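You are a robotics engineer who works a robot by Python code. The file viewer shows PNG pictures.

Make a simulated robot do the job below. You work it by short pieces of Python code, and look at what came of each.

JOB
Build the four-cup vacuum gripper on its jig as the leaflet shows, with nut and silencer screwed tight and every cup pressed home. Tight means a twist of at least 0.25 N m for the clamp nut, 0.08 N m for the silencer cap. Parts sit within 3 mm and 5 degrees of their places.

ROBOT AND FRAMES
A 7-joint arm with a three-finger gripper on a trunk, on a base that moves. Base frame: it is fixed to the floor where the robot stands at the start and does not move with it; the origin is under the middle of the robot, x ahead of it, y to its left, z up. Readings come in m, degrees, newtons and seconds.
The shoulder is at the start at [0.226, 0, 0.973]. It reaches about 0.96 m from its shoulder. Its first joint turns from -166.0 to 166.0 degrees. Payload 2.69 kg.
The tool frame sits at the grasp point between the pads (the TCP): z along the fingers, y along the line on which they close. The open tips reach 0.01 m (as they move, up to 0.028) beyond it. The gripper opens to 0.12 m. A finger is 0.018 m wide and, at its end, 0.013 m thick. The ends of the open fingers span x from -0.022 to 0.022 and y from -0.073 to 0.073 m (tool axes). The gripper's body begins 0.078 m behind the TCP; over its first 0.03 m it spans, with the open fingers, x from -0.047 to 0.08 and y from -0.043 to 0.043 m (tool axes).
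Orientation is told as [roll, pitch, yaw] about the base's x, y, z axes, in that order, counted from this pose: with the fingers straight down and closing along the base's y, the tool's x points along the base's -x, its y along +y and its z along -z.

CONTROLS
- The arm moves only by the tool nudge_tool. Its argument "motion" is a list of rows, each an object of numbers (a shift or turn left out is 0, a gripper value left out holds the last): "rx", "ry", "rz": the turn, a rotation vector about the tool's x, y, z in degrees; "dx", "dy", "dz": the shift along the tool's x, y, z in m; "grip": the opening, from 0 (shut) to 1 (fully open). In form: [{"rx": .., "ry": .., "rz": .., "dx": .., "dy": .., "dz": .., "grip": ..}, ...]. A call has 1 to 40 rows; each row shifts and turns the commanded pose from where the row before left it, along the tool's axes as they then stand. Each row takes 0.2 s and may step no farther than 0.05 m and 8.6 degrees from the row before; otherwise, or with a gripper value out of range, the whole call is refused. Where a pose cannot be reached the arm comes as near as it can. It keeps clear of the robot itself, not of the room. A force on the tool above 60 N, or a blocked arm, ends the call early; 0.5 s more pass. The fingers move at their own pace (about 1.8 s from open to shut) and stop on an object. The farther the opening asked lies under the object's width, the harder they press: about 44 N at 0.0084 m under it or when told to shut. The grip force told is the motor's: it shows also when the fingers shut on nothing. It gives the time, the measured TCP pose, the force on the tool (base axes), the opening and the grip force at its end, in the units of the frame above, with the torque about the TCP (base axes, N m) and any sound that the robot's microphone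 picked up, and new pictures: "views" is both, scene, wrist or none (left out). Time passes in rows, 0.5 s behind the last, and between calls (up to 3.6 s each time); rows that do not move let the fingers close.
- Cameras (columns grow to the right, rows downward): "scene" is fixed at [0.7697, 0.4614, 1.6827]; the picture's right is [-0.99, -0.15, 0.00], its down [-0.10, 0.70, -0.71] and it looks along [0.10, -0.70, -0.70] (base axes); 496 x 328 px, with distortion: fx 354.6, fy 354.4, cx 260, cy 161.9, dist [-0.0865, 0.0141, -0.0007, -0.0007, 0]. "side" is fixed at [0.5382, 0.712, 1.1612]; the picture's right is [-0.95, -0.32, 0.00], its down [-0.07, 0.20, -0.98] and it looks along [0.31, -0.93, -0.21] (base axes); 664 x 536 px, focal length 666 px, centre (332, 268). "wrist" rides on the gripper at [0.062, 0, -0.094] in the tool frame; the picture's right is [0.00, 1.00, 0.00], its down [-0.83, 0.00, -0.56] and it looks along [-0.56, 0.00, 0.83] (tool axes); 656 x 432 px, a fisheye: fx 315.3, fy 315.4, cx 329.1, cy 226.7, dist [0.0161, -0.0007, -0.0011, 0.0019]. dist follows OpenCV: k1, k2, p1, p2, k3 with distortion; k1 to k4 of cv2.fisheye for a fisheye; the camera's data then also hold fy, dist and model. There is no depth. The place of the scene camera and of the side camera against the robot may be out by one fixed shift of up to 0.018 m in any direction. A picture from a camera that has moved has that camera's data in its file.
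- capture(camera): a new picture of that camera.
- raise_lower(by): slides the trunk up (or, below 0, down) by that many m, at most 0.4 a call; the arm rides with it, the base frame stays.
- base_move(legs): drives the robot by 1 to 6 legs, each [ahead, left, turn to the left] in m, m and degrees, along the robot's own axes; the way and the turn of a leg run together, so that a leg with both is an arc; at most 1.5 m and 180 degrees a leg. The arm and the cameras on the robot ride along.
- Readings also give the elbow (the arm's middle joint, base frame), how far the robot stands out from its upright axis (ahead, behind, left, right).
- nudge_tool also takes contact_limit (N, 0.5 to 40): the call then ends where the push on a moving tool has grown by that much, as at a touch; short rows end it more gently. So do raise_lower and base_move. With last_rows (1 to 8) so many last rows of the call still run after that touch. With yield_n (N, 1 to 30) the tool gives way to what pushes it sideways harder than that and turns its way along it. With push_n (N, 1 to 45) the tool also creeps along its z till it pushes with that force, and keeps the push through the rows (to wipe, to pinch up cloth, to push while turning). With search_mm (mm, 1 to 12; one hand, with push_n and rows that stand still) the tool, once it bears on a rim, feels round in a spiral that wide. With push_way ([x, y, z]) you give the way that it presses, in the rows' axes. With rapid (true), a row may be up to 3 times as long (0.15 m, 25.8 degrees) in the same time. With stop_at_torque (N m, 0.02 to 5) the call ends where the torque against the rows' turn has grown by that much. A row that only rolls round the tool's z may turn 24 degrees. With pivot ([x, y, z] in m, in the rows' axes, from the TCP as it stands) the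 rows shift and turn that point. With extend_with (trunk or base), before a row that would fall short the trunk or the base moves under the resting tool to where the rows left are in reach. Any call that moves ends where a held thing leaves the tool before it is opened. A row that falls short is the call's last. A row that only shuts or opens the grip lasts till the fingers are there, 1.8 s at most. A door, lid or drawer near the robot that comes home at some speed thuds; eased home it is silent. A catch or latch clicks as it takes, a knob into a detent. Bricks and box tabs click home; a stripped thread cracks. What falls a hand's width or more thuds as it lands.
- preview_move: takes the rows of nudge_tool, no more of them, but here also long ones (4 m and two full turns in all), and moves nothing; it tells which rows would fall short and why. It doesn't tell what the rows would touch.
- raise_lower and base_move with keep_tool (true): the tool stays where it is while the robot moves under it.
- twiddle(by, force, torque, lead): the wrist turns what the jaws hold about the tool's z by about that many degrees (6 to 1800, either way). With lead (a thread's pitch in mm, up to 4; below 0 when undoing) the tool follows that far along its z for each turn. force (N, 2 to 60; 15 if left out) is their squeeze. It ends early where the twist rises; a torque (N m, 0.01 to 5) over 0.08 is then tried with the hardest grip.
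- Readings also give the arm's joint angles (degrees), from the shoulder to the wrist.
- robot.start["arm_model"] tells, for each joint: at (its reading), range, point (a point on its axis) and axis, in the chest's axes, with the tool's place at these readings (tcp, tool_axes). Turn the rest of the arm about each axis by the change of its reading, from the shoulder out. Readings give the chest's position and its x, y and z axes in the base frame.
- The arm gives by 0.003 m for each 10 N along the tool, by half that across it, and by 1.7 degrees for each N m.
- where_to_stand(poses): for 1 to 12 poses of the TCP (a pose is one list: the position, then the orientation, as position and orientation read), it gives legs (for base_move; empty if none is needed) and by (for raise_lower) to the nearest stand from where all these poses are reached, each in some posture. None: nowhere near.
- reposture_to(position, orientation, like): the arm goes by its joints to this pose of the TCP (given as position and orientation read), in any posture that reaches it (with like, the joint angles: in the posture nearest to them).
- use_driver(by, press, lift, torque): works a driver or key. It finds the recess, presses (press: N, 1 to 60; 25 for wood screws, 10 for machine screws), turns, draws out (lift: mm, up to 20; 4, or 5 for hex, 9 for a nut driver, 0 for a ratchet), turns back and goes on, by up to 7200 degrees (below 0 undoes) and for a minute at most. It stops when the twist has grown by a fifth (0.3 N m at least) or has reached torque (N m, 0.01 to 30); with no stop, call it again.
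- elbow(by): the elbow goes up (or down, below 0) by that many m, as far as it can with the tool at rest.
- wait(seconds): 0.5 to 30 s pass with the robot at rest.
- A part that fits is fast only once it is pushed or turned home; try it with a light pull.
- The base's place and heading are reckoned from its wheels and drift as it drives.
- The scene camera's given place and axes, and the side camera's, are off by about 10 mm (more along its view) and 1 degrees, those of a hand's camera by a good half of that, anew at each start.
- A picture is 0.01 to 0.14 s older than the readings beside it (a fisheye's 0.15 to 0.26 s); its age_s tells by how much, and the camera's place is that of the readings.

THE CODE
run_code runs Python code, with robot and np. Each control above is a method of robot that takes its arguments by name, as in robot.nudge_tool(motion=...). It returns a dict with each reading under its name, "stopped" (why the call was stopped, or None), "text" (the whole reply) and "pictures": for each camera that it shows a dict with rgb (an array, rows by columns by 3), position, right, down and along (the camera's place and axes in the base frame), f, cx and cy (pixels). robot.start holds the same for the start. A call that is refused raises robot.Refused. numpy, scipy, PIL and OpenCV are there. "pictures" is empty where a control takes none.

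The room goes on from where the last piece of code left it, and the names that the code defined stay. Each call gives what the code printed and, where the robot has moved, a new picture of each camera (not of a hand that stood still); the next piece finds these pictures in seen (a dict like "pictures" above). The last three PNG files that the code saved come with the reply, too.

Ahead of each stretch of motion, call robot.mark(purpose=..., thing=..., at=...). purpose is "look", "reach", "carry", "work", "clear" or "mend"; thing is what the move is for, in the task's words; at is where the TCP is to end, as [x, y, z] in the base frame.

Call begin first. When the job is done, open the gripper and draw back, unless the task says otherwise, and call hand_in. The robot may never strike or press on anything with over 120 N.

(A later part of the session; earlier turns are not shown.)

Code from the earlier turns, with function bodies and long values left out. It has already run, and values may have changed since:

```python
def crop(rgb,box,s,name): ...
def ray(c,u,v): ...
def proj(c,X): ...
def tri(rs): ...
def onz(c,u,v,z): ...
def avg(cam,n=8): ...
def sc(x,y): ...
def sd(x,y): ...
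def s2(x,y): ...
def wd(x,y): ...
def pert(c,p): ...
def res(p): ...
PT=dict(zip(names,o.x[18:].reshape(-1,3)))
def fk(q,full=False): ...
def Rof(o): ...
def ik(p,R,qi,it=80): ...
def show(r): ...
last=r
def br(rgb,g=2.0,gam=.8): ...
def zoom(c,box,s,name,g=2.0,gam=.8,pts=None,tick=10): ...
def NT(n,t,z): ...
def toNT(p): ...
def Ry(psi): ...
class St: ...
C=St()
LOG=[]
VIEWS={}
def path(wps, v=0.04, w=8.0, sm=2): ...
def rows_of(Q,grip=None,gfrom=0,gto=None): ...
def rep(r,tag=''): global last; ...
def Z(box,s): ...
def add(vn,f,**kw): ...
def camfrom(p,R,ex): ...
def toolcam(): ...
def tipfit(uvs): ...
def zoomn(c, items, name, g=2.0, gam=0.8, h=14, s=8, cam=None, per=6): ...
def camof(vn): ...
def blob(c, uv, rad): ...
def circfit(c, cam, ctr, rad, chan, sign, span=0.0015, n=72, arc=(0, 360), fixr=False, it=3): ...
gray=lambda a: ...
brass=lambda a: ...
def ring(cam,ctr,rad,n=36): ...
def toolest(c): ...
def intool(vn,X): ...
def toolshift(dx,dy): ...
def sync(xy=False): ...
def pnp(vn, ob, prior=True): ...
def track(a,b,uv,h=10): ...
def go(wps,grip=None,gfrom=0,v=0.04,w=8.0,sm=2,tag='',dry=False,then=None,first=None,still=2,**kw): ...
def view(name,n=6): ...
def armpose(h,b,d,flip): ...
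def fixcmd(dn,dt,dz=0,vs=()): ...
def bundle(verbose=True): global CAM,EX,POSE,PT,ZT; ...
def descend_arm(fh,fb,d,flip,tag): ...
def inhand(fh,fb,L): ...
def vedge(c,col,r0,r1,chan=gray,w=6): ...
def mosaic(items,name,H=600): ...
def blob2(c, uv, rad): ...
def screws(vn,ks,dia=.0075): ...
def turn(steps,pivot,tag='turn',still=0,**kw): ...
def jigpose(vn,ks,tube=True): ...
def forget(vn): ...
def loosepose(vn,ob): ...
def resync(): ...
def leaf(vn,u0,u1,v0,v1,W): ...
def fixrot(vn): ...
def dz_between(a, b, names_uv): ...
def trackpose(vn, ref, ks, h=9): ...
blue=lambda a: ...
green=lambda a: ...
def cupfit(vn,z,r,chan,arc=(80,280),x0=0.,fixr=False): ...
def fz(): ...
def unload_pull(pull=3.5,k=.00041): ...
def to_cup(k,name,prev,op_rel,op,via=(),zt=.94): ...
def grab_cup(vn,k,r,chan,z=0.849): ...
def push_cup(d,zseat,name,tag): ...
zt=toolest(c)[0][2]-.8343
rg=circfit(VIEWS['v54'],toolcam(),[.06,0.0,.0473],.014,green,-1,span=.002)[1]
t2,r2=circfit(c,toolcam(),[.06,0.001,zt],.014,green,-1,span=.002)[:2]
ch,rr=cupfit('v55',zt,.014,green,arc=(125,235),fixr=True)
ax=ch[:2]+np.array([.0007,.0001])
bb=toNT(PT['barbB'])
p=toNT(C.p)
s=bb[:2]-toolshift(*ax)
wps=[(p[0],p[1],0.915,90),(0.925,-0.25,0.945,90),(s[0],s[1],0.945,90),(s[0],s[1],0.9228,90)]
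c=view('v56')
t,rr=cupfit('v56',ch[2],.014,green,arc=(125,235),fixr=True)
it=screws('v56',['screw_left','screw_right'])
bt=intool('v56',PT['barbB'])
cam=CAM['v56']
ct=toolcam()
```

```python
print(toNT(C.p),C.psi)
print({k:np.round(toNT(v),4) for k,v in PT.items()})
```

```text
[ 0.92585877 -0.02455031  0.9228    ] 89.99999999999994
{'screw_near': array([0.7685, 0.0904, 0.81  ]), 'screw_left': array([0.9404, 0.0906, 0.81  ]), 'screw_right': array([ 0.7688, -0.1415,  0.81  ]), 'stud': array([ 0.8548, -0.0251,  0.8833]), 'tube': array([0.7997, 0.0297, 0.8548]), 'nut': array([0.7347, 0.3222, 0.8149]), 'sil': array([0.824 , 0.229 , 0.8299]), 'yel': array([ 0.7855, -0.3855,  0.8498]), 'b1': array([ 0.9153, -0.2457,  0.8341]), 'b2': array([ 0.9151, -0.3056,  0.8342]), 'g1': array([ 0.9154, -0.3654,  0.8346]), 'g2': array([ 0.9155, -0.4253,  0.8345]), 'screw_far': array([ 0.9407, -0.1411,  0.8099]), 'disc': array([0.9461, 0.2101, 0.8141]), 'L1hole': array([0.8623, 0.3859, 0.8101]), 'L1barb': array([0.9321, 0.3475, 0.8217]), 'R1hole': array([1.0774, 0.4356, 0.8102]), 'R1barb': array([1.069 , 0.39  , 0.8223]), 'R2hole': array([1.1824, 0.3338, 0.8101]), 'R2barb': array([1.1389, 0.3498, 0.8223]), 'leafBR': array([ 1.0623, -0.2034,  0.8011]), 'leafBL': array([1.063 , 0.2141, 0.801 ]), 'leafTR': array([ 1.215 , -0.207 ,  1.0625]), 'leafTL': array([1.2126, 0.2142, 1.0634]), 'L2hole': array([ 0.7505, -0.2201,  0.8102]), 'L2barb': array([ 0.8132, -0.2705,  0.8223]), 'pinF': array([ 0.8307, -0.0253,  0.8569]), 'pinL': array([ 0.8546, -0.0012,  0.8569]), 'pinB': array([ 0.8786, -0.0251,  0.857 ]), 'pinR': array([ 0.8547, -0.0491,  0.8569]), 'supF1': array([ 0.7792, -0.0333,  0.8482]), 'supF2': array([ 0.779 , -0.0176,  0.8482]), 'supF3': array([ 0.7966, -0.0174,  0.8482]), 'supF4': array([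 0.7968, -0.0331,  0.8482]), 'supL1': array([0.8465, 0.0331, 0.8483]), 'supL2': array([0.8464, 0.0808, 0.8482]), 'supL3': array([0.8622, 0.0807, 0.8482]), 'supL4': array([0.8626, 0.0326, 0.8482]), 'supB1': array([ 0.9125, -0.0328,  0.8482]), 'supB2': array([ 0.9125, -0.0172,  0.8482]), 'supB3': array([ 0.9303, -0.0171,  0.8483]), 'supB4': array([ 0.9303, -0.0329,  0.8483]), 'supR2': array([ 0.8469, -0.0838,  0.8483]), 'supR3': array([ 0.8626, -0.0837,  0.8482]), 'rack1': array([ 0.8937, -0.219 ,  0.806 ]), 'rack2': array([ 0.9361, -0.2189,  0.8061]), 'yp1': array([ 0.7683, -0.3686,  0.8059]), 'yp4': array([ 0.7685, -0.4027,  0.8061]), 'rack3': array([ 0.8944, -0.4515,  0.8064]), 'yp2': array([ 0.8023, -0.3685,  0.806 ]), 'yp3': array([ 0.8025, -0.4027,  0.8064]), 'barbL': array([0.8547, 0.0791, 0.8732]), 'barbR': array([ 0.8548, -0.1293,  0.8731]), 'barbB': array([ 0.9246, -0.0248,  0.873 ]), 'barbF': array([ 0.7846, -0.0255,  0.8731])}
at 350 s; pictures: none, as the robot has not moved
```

```python
r=push_cup((.0006,.0010),.9090,'green cup','push g1')
print(r['text'])
```

```text
push g1 stop: stopped in row 13: the force on the tool changed by as much as was asked; the commanded pose now lies on the row's line, as far along as the tool got | ntz [ 0.926  -0.0249  0.9082] err mm [1.1 0.2 6.7] rot err [-0.3   0.3   0.02] | F [-5.4  1.1  2. ] M [-0.028  0.043  0.04 ] | open 0.0256 42.9 | q [-45.7, 106.4, 73.1, 117.0, 67.3, 96.7, 14.9] elbow [0.8  0.31 1.09] chest z 0.9758
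    joints allow a turn about the tool's z of: [160.0, -190.0] | heard: snap | stopped in row 13: the force on the tool changed by as much as was asked; the commanded pose now lies on the row's line, as far along as the tool got
clock: 352.8
position: [0.851, -0.3659, 0.9082]
orientation: [0.3, 0.3, 68.3]
ft_force: [-4.6, 3.0, 2.0]
ft_torque: [-0.01, 0.05, 0.04]
opening: 0.0256
grip_force: 42.9
joint angles: [-45.7, 106.4, 73.1, 117.0, 67.3, 96.7, 14.9]
elbow: [0.8624, -0.0103, 1.0892]
joints allow a turn about the tool's z of: [160.0, -190.0]
trunk travel left (down, up): [-0.553, 0.06]
robot x, y, heading: [0.3243, -0.0339, -21.7]
stands out: [0.656, 0.306, 0.306, 0.306]
chest position: [0.4428, -0.0789, 0.9758]
chest axes: [[0.9293, -0.3693, 0.0005], [0.3693, 0.9293, -0.0001], [-0.0004, 0.0003, 1.0]]
heard: snap
stopped in row 13: the force on the tool changed by as much as was asked; the commanded pose now lies on the row's line, as far along as the tool got
at 353 s; pictures: scene, wrist, side
```

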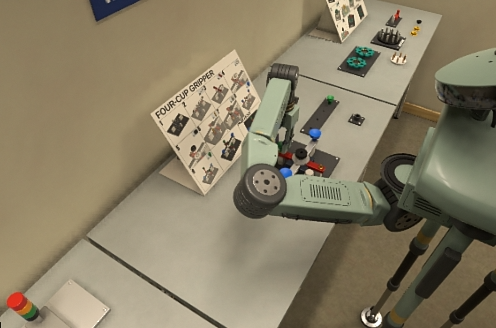

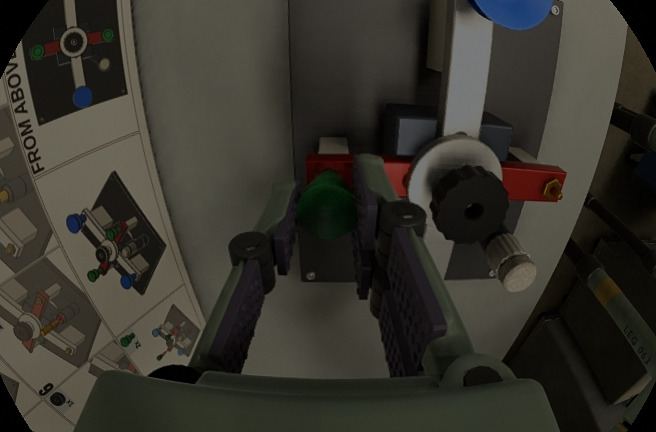

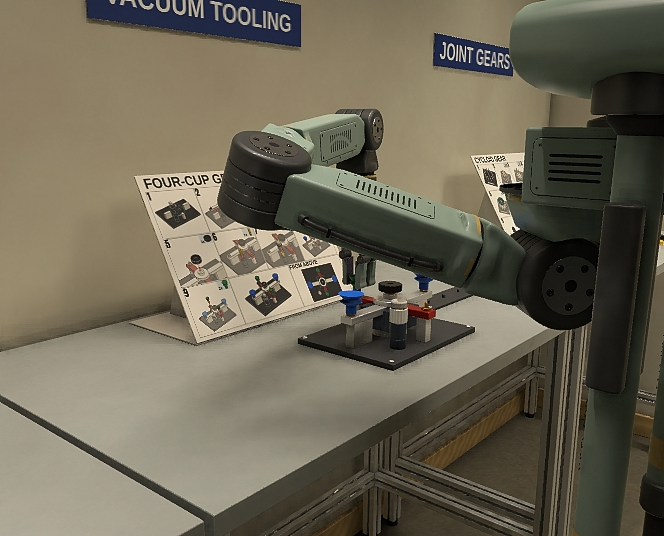

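```python
print(toNT(C.p), last.keys())
```

```text
[ 0.92485877 -0.02515031  0.9082    ] dict_keys(['stopped', 'text', 'clock', 'position', 'orientation', 'ft_force', 'ft_torque', 'opening', 'grip_force', 'joint angles', 'elbow', "joints allow a turn about the tool's z of", 'trunk travel left (down, up)', 'robot x, y, heading', 'stands out', 'chest position', 'chest axes', 'heard', 'stopped in row 13', 'pictures'])
at 353 s; pictures: none, as the robot has not moved
```

```python
for tag,p,R,r in LOG[-16:]:
    print(tag,toNT(p).round(4),toNT(np.array(r['position'])).round(4),toNT(np.array(r['ft_force'])).round(1),r.get('mean force'),r.get('heard'),r['opening'])
view('v57')
c=VIEWS['v57']
print(toNT(toolest(c)[0]))
zoom(c,(270,120,400,260),6,'a.png',2.0)
```

```text
cup over barbR [ 0.8561 -0.1296  0.9225] [ 0.8562 -0.1284  0.9217] [ 0.5 -0.5  0. ] [0.01, -0.16, -0.56] None 0.0377
push b1 [ 0.8548 -0.1304  0.9015] [ 0.8548 -0.1291  0.9088] [-1.   4.9 16.9] [1.53, 4.81, 17.26] snap 0.0377
pull [ 0.8549 -0.13    0.9076] [ 0.8549 -0.1291  0.9089] [-2.7  3.2  2.8] [-0.44, 3.55, 2.33] None 0.0377
pull [ 0.8547 -0.1295  0.91  ] [ 0.8549 -0.129   0.909 ] [ 0.4 -0.5 -2.9] [-0.74, 0.15, -2.72] None 0.0377
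release [ 0.8547 -0.1295  0.91  ] [ 0.8566 -0.1302  0.9103] [-0.5 -0.3 -0.4] [-0.33, 0.28, -1.0] None 0.0513
over b2 [ 0.9151 -0.3056  0.882 ] [ 0.9153 -0.3063  0.8798] [ 0.   0.4 -0.1] [0.01, 0.26, 0.03] None 0.054
grasp b2 [ 0.9162 -0.3053  0.8495] [ 0.9169 -0.3052  0.8492] [0.5 0.2 0. ] [-0.23, 0.05, 0.02] None 0.0382
cup over barbL [0.856  0.0798 0.9235] [0.8551 0.0806 0.9246] [ 0.1  0.1 -0.1] [0.28, -0.19, -0.7] None 0.0382
push b2 [0.8546 0.079  0.9021] [0.8555 0.0795 0.9087] [-0.7  0.2 21. ] [0.27, 0.34, 20.94] snap 0.0377
pull [0.8547 0.079  0.9104] [0.8556 0.0794 0.9087] [ 0.   0.4 -0.6] [-0.16, -0.25, -0.45] None 0.0377
pull [0.8546 0.079  0.9117] [0.8556 0.0793 0.9089] [-0.2  0.5 -2.6] [-0.88, -0.19, -2.76] None 0.0377
release [0.8546 0.079  0.9117] [0.8551 0.0795 0.9108] [0.6 0.1 0.5] [0.08, -0.05, -0.74] None 0.0513
over g1 [ 0.9154 -0.3654  0.882 ] [ 0.9162 -0.3662  0.8821] [ 0.6  1.  -0.2] [-0.05, 0.22, 0.02] None 0.0426
grasp g1 [ 0.9165 -0.3656  0.849 ] [ 0.9162 -0.3649  0.8475] [0.2 0.6 0.8] [0.26, 0.17, 0.09] None 0.0256
cup over barbB [ 0.9259 -0.0246  0.9228] [ 0.9262 -0.0236  0.9212] [-0.4 -0.4 -1.2] [-0.32, -0.14, 0.02] None 0.0256
push g1 [ 0.9249 -0.0252  0.9015] [ 0.926  -0.0249  0.9082] [-5.4  1.1  2. ] None snap 0.0256
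[ 0.92612426 -0.02427556  0.90826369]
at 353 s; pictures: a.png
```

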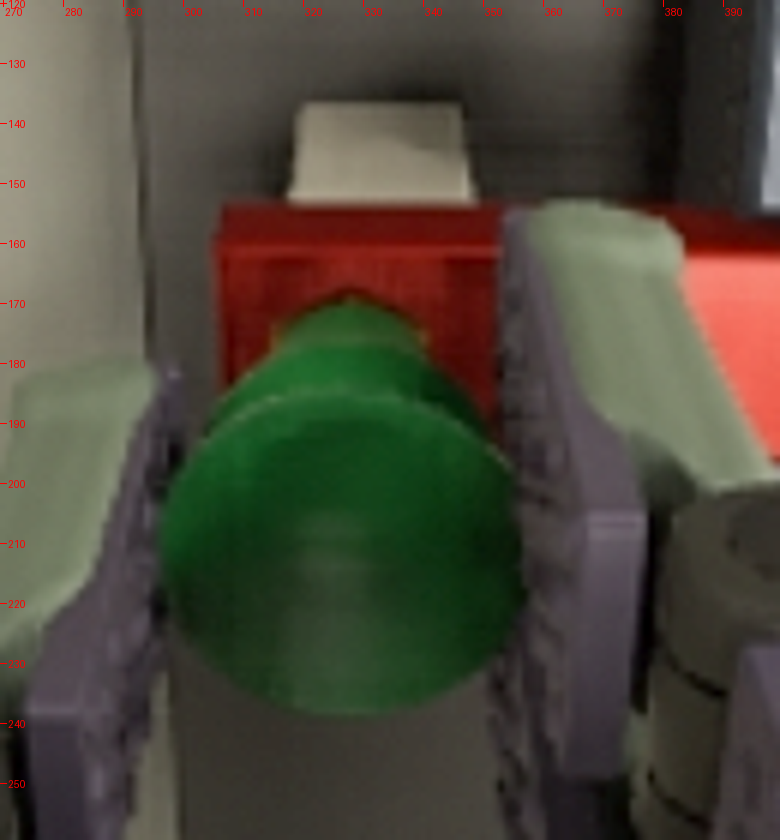

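```python
robot.mark(purpose='work',thing='green cup',at=NT(0.9245,-0.025,0.909).tolist())
p=toNT(C.p)
go([(p[0]-.0005,p[1]+.0001,p[2]+.0024,90)],v=.003,sm=1,still=3,tag='pull')
```

```text
pull stop: None | ntz [ 0.926  -0.0249  0.9082] err mm [ 1.6  0.1 -2.4] rot err [-0.3   0.1   0.02] | F [-0.7  0.6 -3.9] M [ 0.011 -0.028  0.04 ] | open 0.0256 42.2 | q [-45.8, 106.4, 73.0, 117.1, 67.3, 96.6, 14.8] elbow [0.8  0.31 1.09] chest z 0.9759
    mean force: [-0.93, 0.16, -3.14] | joints allow a turn about the tool's z of: [160.0, -190.0]
at 354 s; pictures: scene, wrist, side
```

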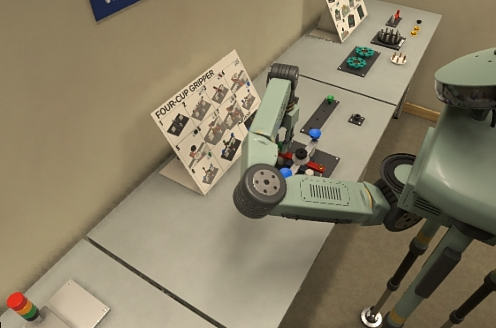

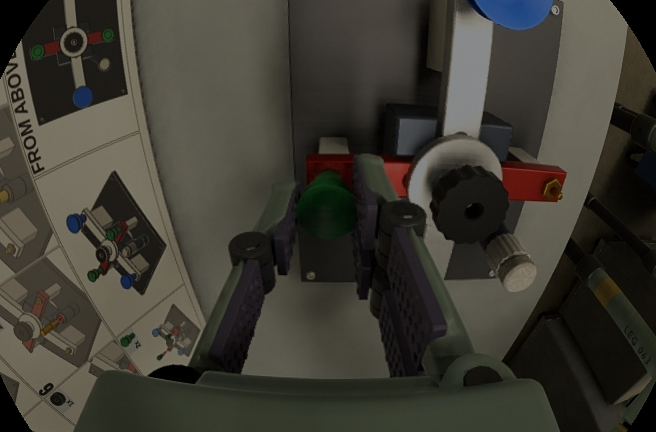

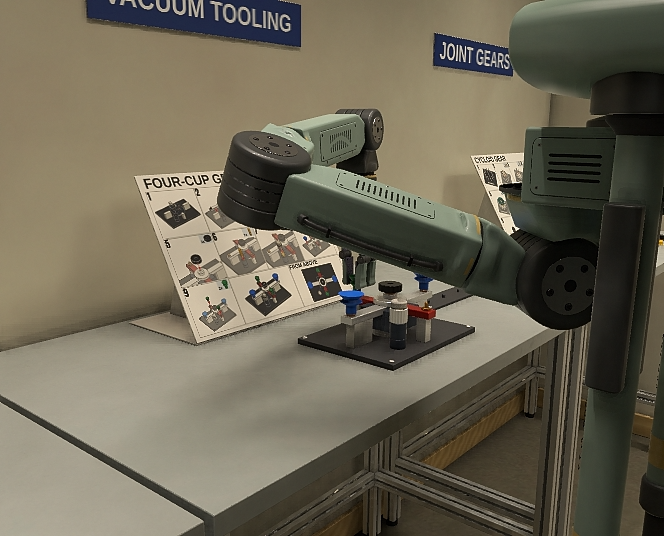

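```python
to_cup('g2','second green cup','green cup',.039,.042,via=[(0.925,-0.2,0.945,90)])
view('v58'); c=VIEWS['v58']
print(toNT(toolest(c)[0]))
print(cupfit('v58',toolest(c)[0][2]-.8343,.014,green))
```

```text
release stop: None | ntz [ 0.9268 -0.0261  0.9107] err mm [ 2.4 -1.1  0.1] rot err [-0.3   0.1   0.02] | F [ 0.4 -0.2 -0.9] M [0.011 0.026 0.03 ] | open 0.0393 0.2 | q [-45.8, 106.5, 72.8, 116.9, 67.2, 96.8, 14.9] elbow [0.8  0.31 1.09] chest z 0.9759
    mean force: [-0.45, 0.11, -0.97] | joints allow a turn about the tool's z of: [160.0, -190.0]
over g2 stop: None | ntz [ 0.9181 -0.4256  0.8837] err mm [ 2.6 -0.3  1.7] rot err [-0.5  -0.1  -0.08] | F [-0.2  0.   0.5] M [-0.015 -0.017  0.03 ] | open 0.0426 0.1 | q [21.7, 107.3, 93.9, 62.4, 72.8, 94.0, 5.9] elbow [ 0.85 -0.07  1.08] chest z 0.9759
    mean force: [-0.27, -0.1, -0.16] | joints allow a turn about the tool's z of: [160.0, -180.0]
[ 0.91781151 -0.42470458  0.88310849]
v58 cup in tool [-0.0006  0.0013  0.0488] r 0.0139 res 4e-05
(array([-0.00057663,  0.00133413,  0.04880849]), np.float64(0.01392408944027064))
at 358 s; pictures: scene, wrist, side
```

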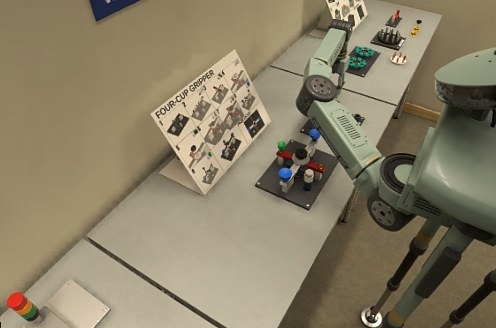

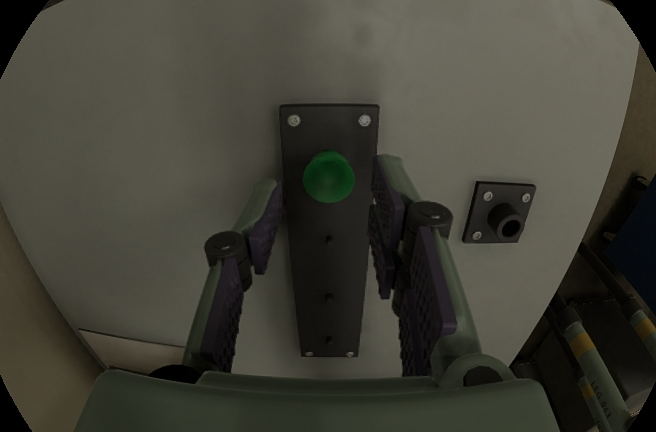

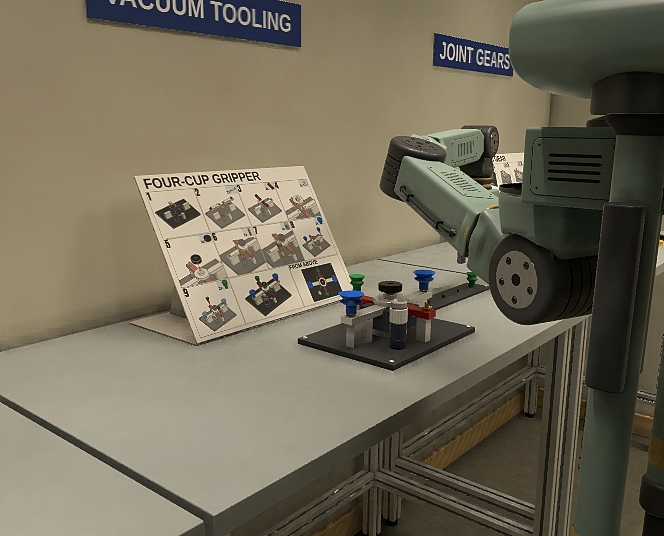

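```python
grab_cup('v58','g2',.014,green,z=.8478)
view('v59'); c=VIEWS['v59']
zt=toolest(c)[0][2]-.8343; print(toNT(toolest(c)[0]),zt)
t,rr=cupfit('v59',zt,.014,green,arc=(125,235),fixr=True)
zoom(c,(270,120,400,260),6,'a.png',2.0)
```

```text
v58 cup in tool [-0.0006  0.0013  0.0488] r 0.0139 res 4e-05
grasp g2 stop: None | ntz [ 0.916  -0.4262  0.8512] err mm [ 0.9 -1.2  3.4] rot err [-0.5  -0.1   0.02] | F [-0.5 -0.2  0.4] M [-0.017  0.015 -0.02 ] | open 0.0258 43.0 | q [20.9, 105.0, 95.2, 65.0, 74.2, 91.1, 4.6] elbow [ 0.85 -0.07  1.07] chest z 0.9759
    mean force: [-0.28, 0.11, 0.08] | joints allow a turn about the tool's z of: [160.0, -180.0]
[ 0.91652157 -0.42484355  0.84981002] 0.015510015539673572
v59 cup in tool [-0.0003  0.001   0.0155] r 0.014 res 7e-05
at 361 s; pictures: scene, wrist, side, a.png
```

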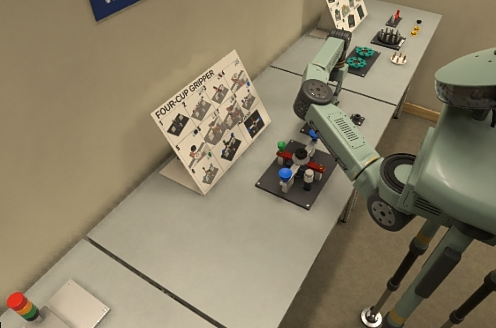

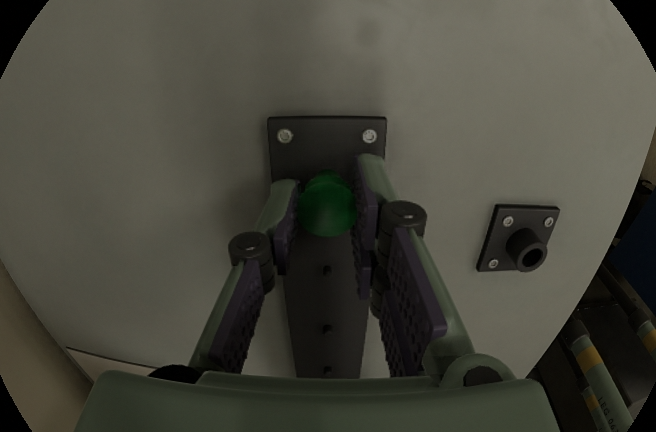

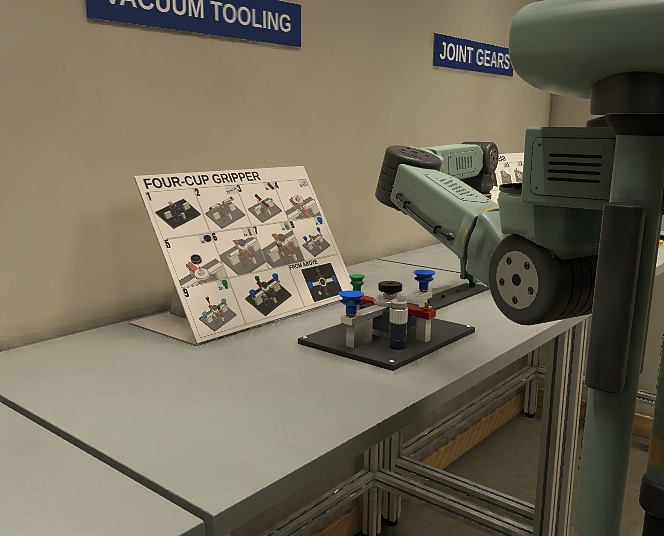

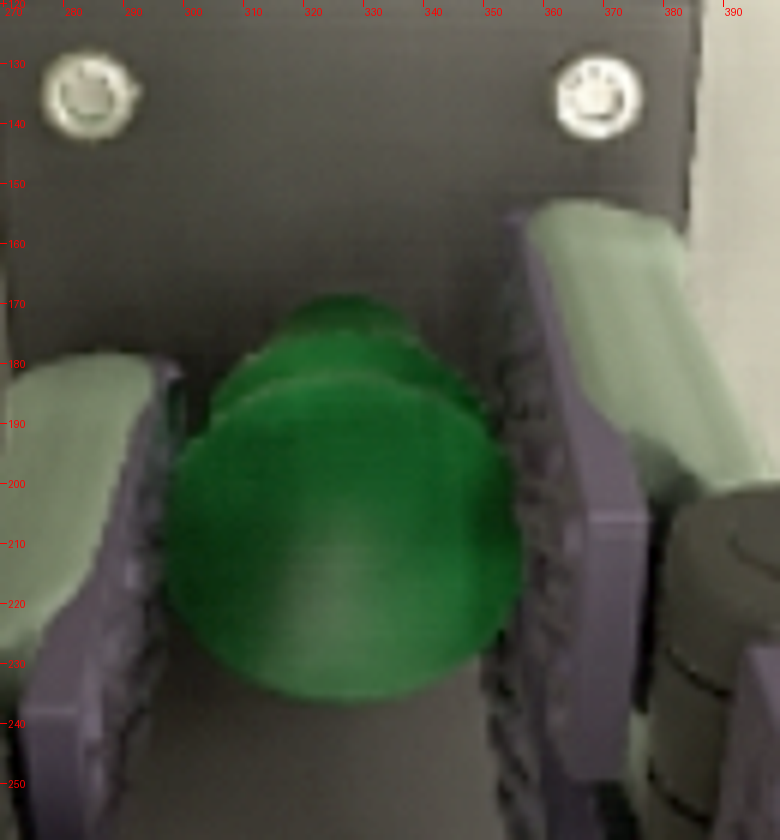

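```python
ax=t[:2]+np.array([.0008,.0001]); print(ax)
p=toNT(C.p); b=toNT(PT['barbF']); s=b[:2]-toolshift(*ax)
wps=[(p[0],p[1],0.905,90),(0.86,-0.27,0.952,90),(s[0],s[1]-0.03,0.954,90),(s[0],s[1],0.948,90),(s[0],s[1],0.9235,90)]
Q=np.array(path(wps,.035,8.,2)); print(Q.round(4))
go(wps,v=.035,dry=True)
```

```text
[0.00051545 0.00111732]
[[ 9.151e-01 -4.250e-01  8.565e-01  9.000e+01]
 [ 9.148e-01 -4.241e-01  8.811e-01  9.000e+01]
 [ 9.102e-01 -4.114e-01  9.050e-01  9.000e+01]
 [ 9.006e-01 -3.843e-01  9.174e-01  9.000e+01]
 [ 8.896e-01 -3.534e-01  9.267e-01  9.000e+01]
 [ 8.787e-01 -3.226e-01  9.361e-01  9.000e+01]
 [ 8.677e-01 -2.917e-01  9.452e-01  9.000e+01]
 [ 8.567e-01 -2.603e-01  9.509e-01  9.000e+01]
 [ 8.456e-01 -2.282e-01  9.524e-01  9.000e+01]
 [ 8.345e-01 -1.961e-01  9.527e-01  9.000e+01]
 [ 8.233e-01 -1.639e-01  9.530e-01  9.000e+01]
 [ 8.122e-01 -1.317e-01  9.533e-01  9.000e+01]
 [ 8.011e-01 -9.950e-02  9.536e-01  9.000e+01]
 [ 7.911e-01 -6.720e-02  9.532e-01  9.000e+01]
 [ 7.862e-01 -3.880e-02  9.459e-01  9.000e+01]
 [ 7.857e-01 -2.570e-02  9.316e-01  9.000e+01]
 [ 7.857e-01 -2.500e-02  9.235e-01  9.000e+01]]
19 every row is in reach
at 361 s; pictures: scene, wrist, side
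```

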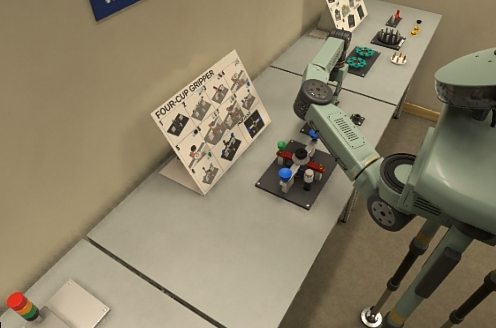

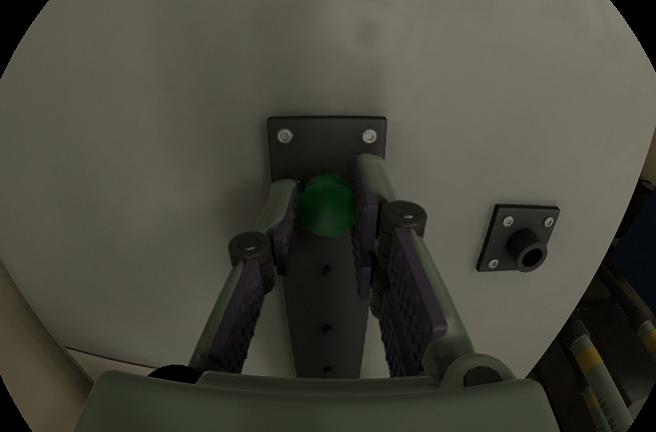

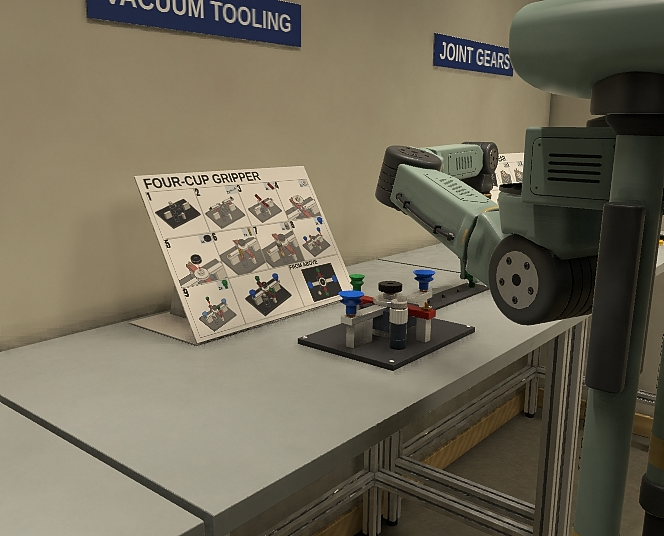

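```python
wps[0]=(p[0],p[1],0.915,90)
robot.mark(purpose='carry',thing='second green cup',at=NT(s[0],s[1],0.910).tolist())
go(wps,v=.035,tag='cup over barbF')
view('v60'); c=VIEWS['v60']
print(toNT(toolest(c)[0]))
```

```text
cup over barbF stop: None | ntz [ 0.7876 -0.0243  0.9228] err mm [ 1.9  0.7 -0.7] rot err [-0.5  -0.1   0.02] | F [ 0.4  0.1 -0.6] M [ 0.015 -0.037  0.01 ] | open 0.0258 42.9 | q [-48.2, 102.4, 58.3, 137.7, 57.9, 100.2, -6.1] elbow [0.8  0.33 1.08] chest z 0.9781
    mean force: [-0.29, -0.04, -0.45] | joints allow a turn about the tool's z of: [180.0, -180.0]
[ 0.78736587 -0.02380934  0.92342007]
at 365 s; pictures: scene, wrist, side
```

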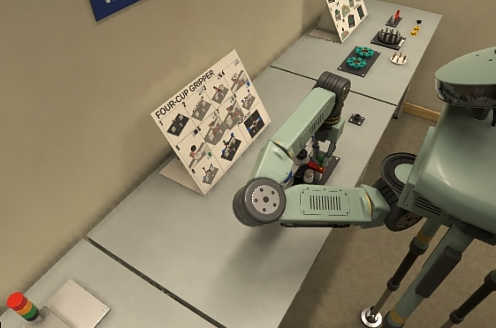

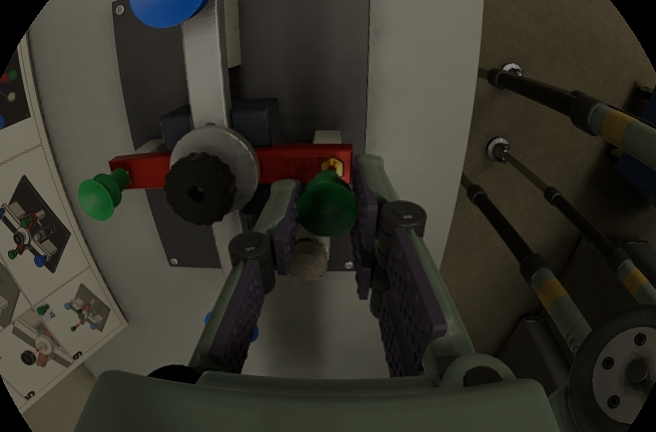

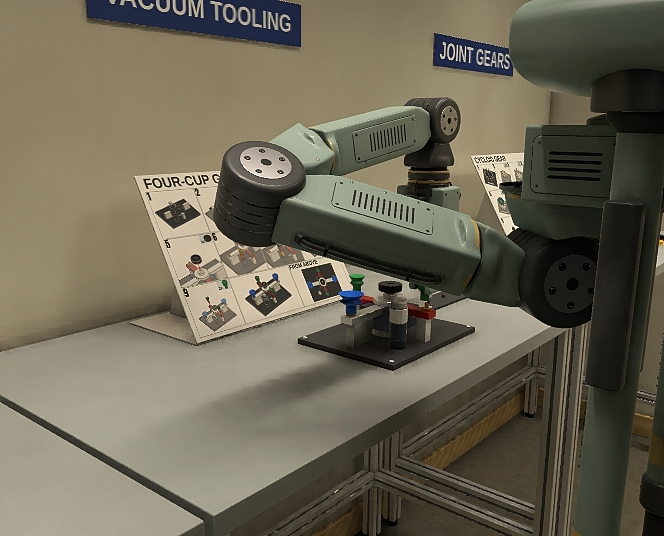

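```python
it=screws('v60',['screw_far','screw_left','screw_near'])
zoomn(c,it,'b.png',h=10,s=10)
pnp('v60',it)
bt=intool('v60',PT['barbF']); print('barb in tool',bt.round(5))
t,rr=cupfit('v60',.0155,.014,green,arc=(125,235),fixr=True)
ax=t[:2]+np.array([.0008,.0001]); print('axis',ax, 'd',bt[:2]-ax)
cam=camof('v60')
pts=[proj(cam,PT['barbF']+np.array([0,0,dz]))[0] for dz in (0,-.005,-.01)]
print(pts)
zoom(c,(300,135,365,200),12,'a.png',2.0)
```

```text
screw_far [118.9   8.3] [0.6 1. ]; screw_left [173.7 260. ] [0.  0.8]; screw_near [348.3 264.2] [0.5 0.5]; 
v60 pose-est mm [ 0.4 -0.7  0.1] deg [-0.04  0.03 -0.01] pose-cmd [2.  0.5 0. ] res px [-0.1 -0.1  0.5 -0.2 -0.1  0.2]
barb in tool [0.00066 0.00317 0.05046]
v60 cup in tool [-0.0004  0.0011  0.0155] r 0.014 res 8e-05
axis [0.00042328 0.00117475] d [0.0002347  0.00199026]
[array([331.54493644, 176.72126428]), array([331.57395456, 173.04016212]), array([331.60134953, 169.54411756])]
at 365 s; pictures: b.png, a.png
```

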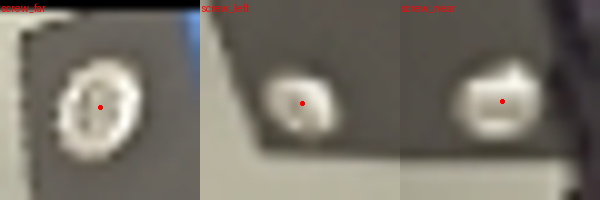

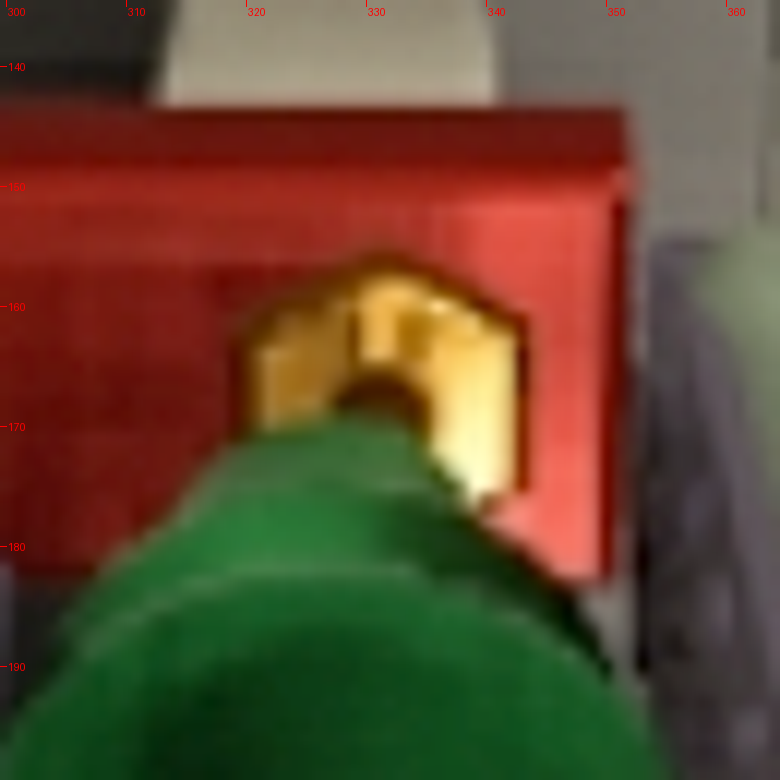

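```python
r=push_cup((.0002,.0020),.9104,'second green cup','push g2')
```

```text
push g2 stop: None | ntz [ 0.7845 -0.0256  0.9105] err mm [ 0.8 -0.5  7.6] rot err [-1.2  -0.1   0.12] | F [ 0.6 -1.8 21.3] M [-0.111  0.117  0.04 ] | open 0.0258 42.4 | q [-48.5, 101.3, 60.1, 139.1, 59.7, 98.8, -6.5] elbow [0.8  0.33 1.06] chest z 0.9787
    mean force: [-1.43, -2.7, 21.35] | joints allow a turn about the tool's z of: [180.0, -180.0] | heard: snap
at 368 s; pictures: scene, wrist, side
```

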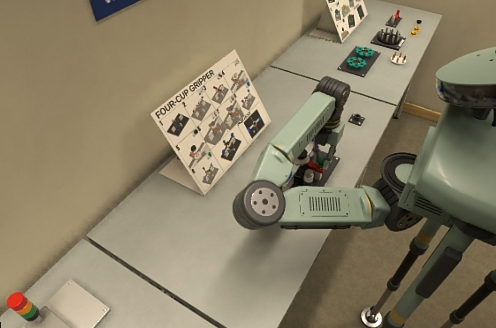

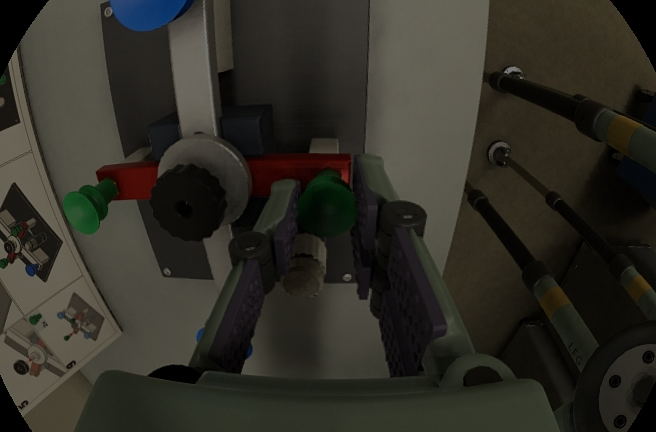

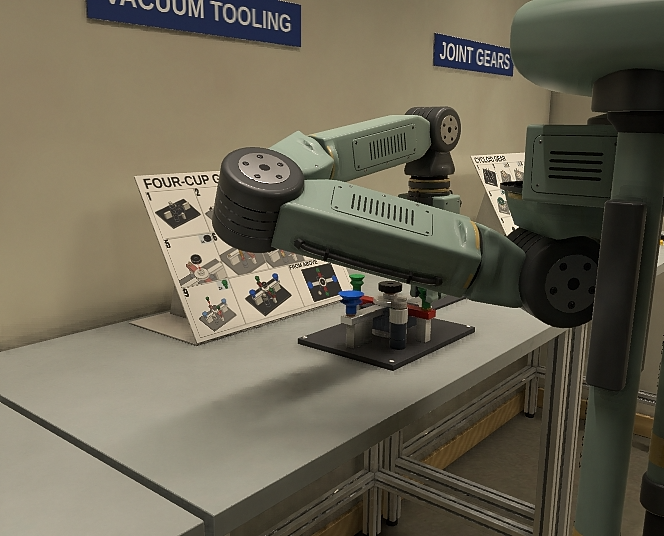

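```python
unload_pull(3.5,.00041)
```

```text
pull stop: None | ntz [ 0.7847 -0.0258  0.9107] err mm [ 1.  -0.2 -2.4] rot err [-0.6   0.4   0.12] | F [ 0.   0.5 -7.1] M [-0.069 -0.017 -0.01 ] | open 0.026 42.3 | q [-48.2, 101.6, 60.1, 138.9, 59.3, 99.1, -6.6] elbow [0.8  0.33 1.07] chest z 0.9764
    mean force: [0.41, -0.27, -6.16] | joints allow a turn about the tool's z of: [180.0, -180.0]
at 370 s; pictures: scene, wrist, side
```

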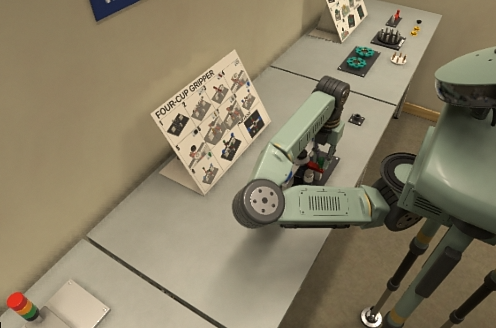

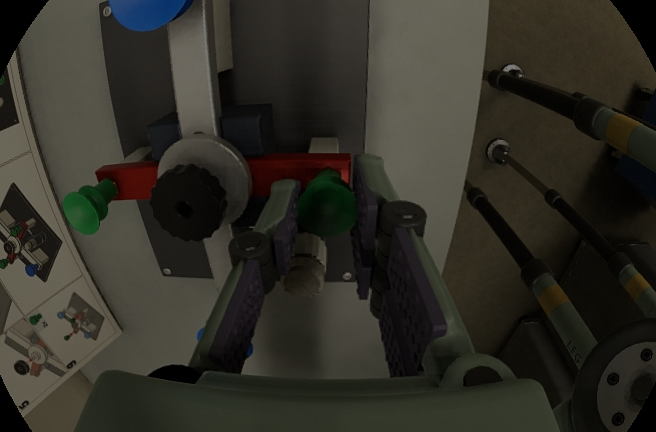

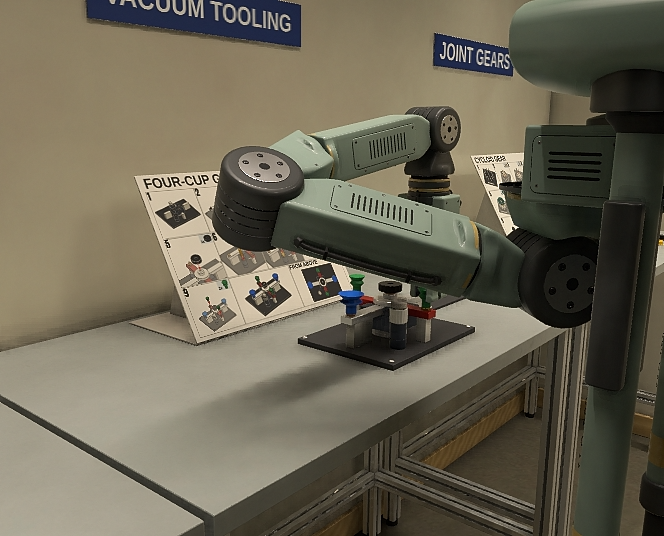

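```python
p=toNT(C.p)
wps=[(p[0],p[1],0.975,90),(0.83,-0.2,1.02,90)]
robot.mark(purpose='clear',thing='second green cup',at=NT(0.83,-0.2,1.02).tolist())
r=robot.nudge_tool(motion=[dict(grip=.039/.12)]); C.g=.039/.12; rep(r,'release')
go(wps,grip=1.0,gfrom=3,v=.035,tag='clear')
view('v61'); c=VIEWS['v61']
s_=avg('side')
zoom(s_,(325,245,455,355),8,'a.png',1.2)
zoom(c,(170,130,430,400),3,'b.png',1.6)
```

```text
release stop: None | ntz [ 0.7847 -0.0258  0.9107] err mm [ 1.  -0.2 -2.4] rot err [-0.6   0.3   0.12] | F [ 0.5 -0.1 -0.3] M [ 0.015  0.017 -0.02 ] | open 0.0396 0.0 | q [-48.2, 101.6, 60.1, 138.9, 59.3, 99.0, -6.6] elbow [0.8  0.33 1.07] chest z 0.9765
    mean force: [-0.26, 0.42, -0.57] | joints allow a turn about the tool's z of: [180.0, -180.0]
clear stop: None | ntz [ 0.8322 -0.1976  1.0207] err mm [2.2 2.4 0.7] rot err [-0.7   0.4   0.12] | F [-0.3 -0.3 -0.1] M [-0.011 -0.026  0.   ] | open 0.1201 0.1 | q [-16.6, 116.1, 65.5, 104.9, 57.3, 103.5, -8.4] elbow [0.85 0.15 1.15] chest z 0.9765
    mean force: [0.37, 0.14, 0.58] | joints allow a turn about the tool's z of: [180.0, -160.0]
at 373 s; pictures: scene, wrist, side, a.png, b.png
```

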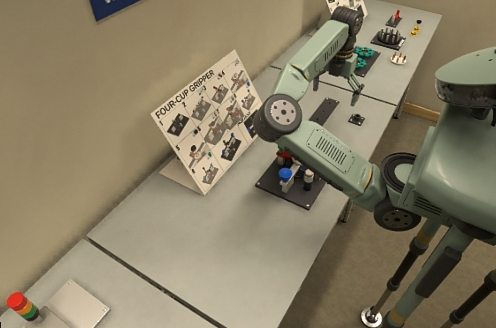

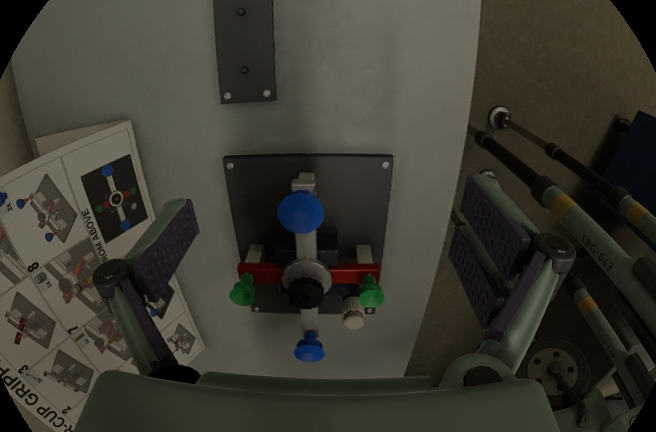

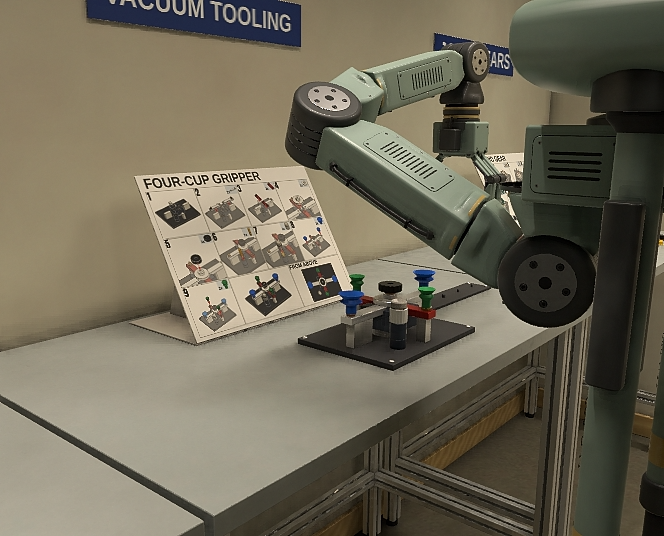

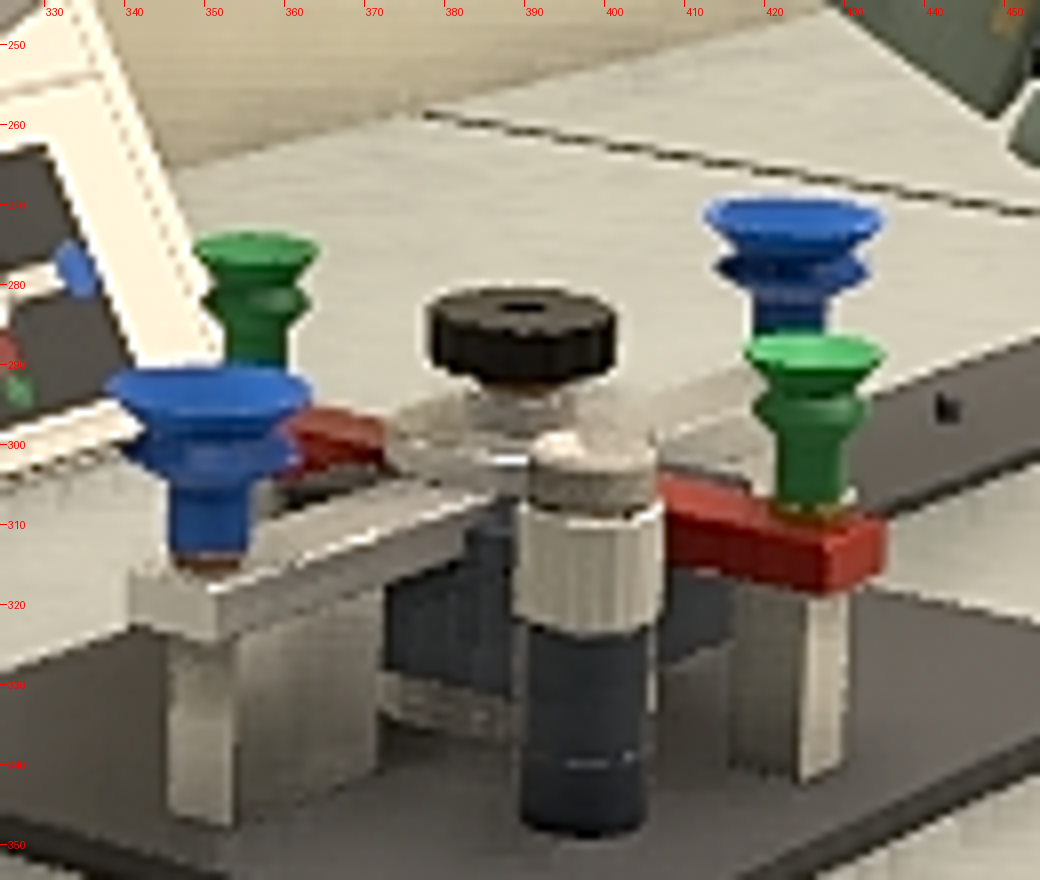

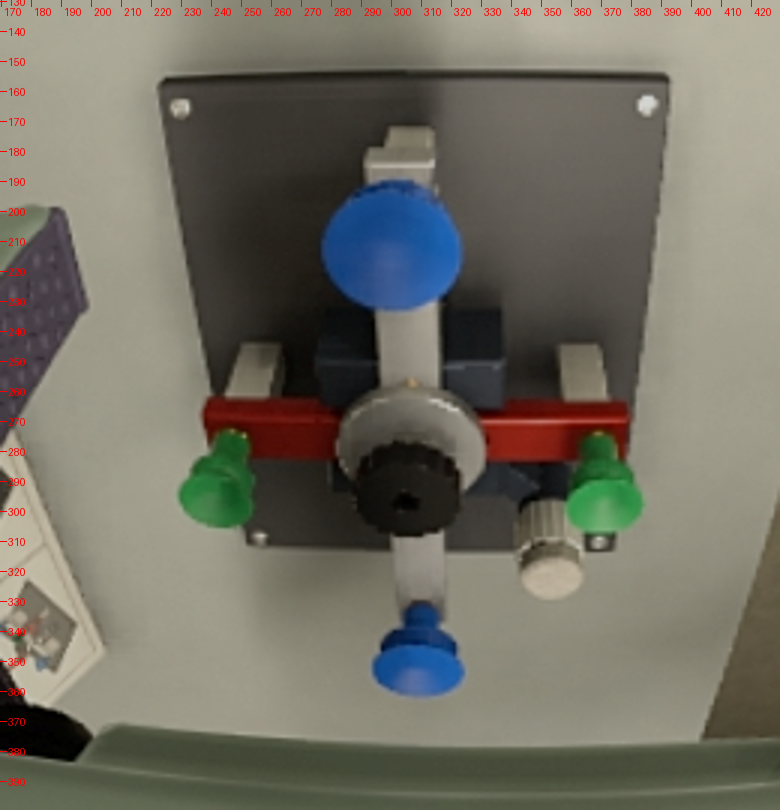

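```python
it=screws('v61',['screw_far','screw_right','screw_left','screw_near'])
pnp('v61',it)
cam=camof('v61')
import cv2
from PIL import Image, ImageDraw
img=np.asarray(c['rgb']).astype(float)
x0,y0,x1,y1=220,170,400,375; S=5
im=Image.fromarray((255*(np.clip(img*1.6/255,0,1))**.8).astype(np.uint8)[y0:y1,x0:x1]).resize(((x1-x0)*S,(y1-y0)*S),Image.BICUBIC)
d=ImageDraw.Draw(im)
cen=toNT(PT['stud'])
for (dn,dt,rad,z) in [(0,.104,.020,.8943),(0,-.104,.020,.8943),(.07,0,.014,.8943),(-.07,0,.014,.8943),(0,0,.019,.8945)]:
    a=np.linspace(0,2*np.pi,40)
    X=np.array([NT(cen[0]+dn+rad*np.cos(k),cen[1]+dt+rad*np.sin(k),z) for k in a])
    for u,v in proj(cam,X):
        X_=(u+.5-x0)*S;Y_=(v+.5-y0)*S; d.ellipse((X_-1,Y_-1,X_+1,Y_+1),fill=(255,255,0))
im.save('a.png')
zoom(s_,(130,160,360,350),5,'b.png',1.0)
print([k for k in VIEWS])
```

```text
screw_far [230.4 165.5] [-0.7 -0.1]; screw_right [386.2 164.8] [-0.9 -0.4]; screw_left [256.9 308.8] [-0.7 -0.4]; screw_near [369.9 310.5] [-0.9 -0.2]; 
v61 pose-est mm [-0.9  0.1  0.5] deg [-0.    0.01  0.04] pose-cmd [1.  2.7 1.1] res px [-0.1 -0.1 -0.   0.2  0.   0.   0.1 -0.1]
['v1', 'v2', 'v0', 'v3', 'v4', 'v5', 'v6', 'v7', 'v8', 'v9', 'v10', 'v11', 'v12', 'v13', 'v14', 'v15', 'v16', 'v17', 'v18', 'v19', 'v20', 'v21', 'v22', 'v23', 'v24', 'v25', 'v26', 'v27', 'v28', 'v29', 'v30', 'v31', 'v32', 'v33', 'v34', 'v35', 'v36', 'v37', 'v38', 'v39', 'v40', 'v41', 'v42', 'v43', 'v44', 'v45', 'v46', 'v47', 'v48', 'v49', 'v50', 'v51', 'v52', 'v53', 'v54', 'v55', 'v56', 'v57', 'v58', 'v59', 'v60', 'v61']
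at 373 s; pictures: a.png, b.png
```

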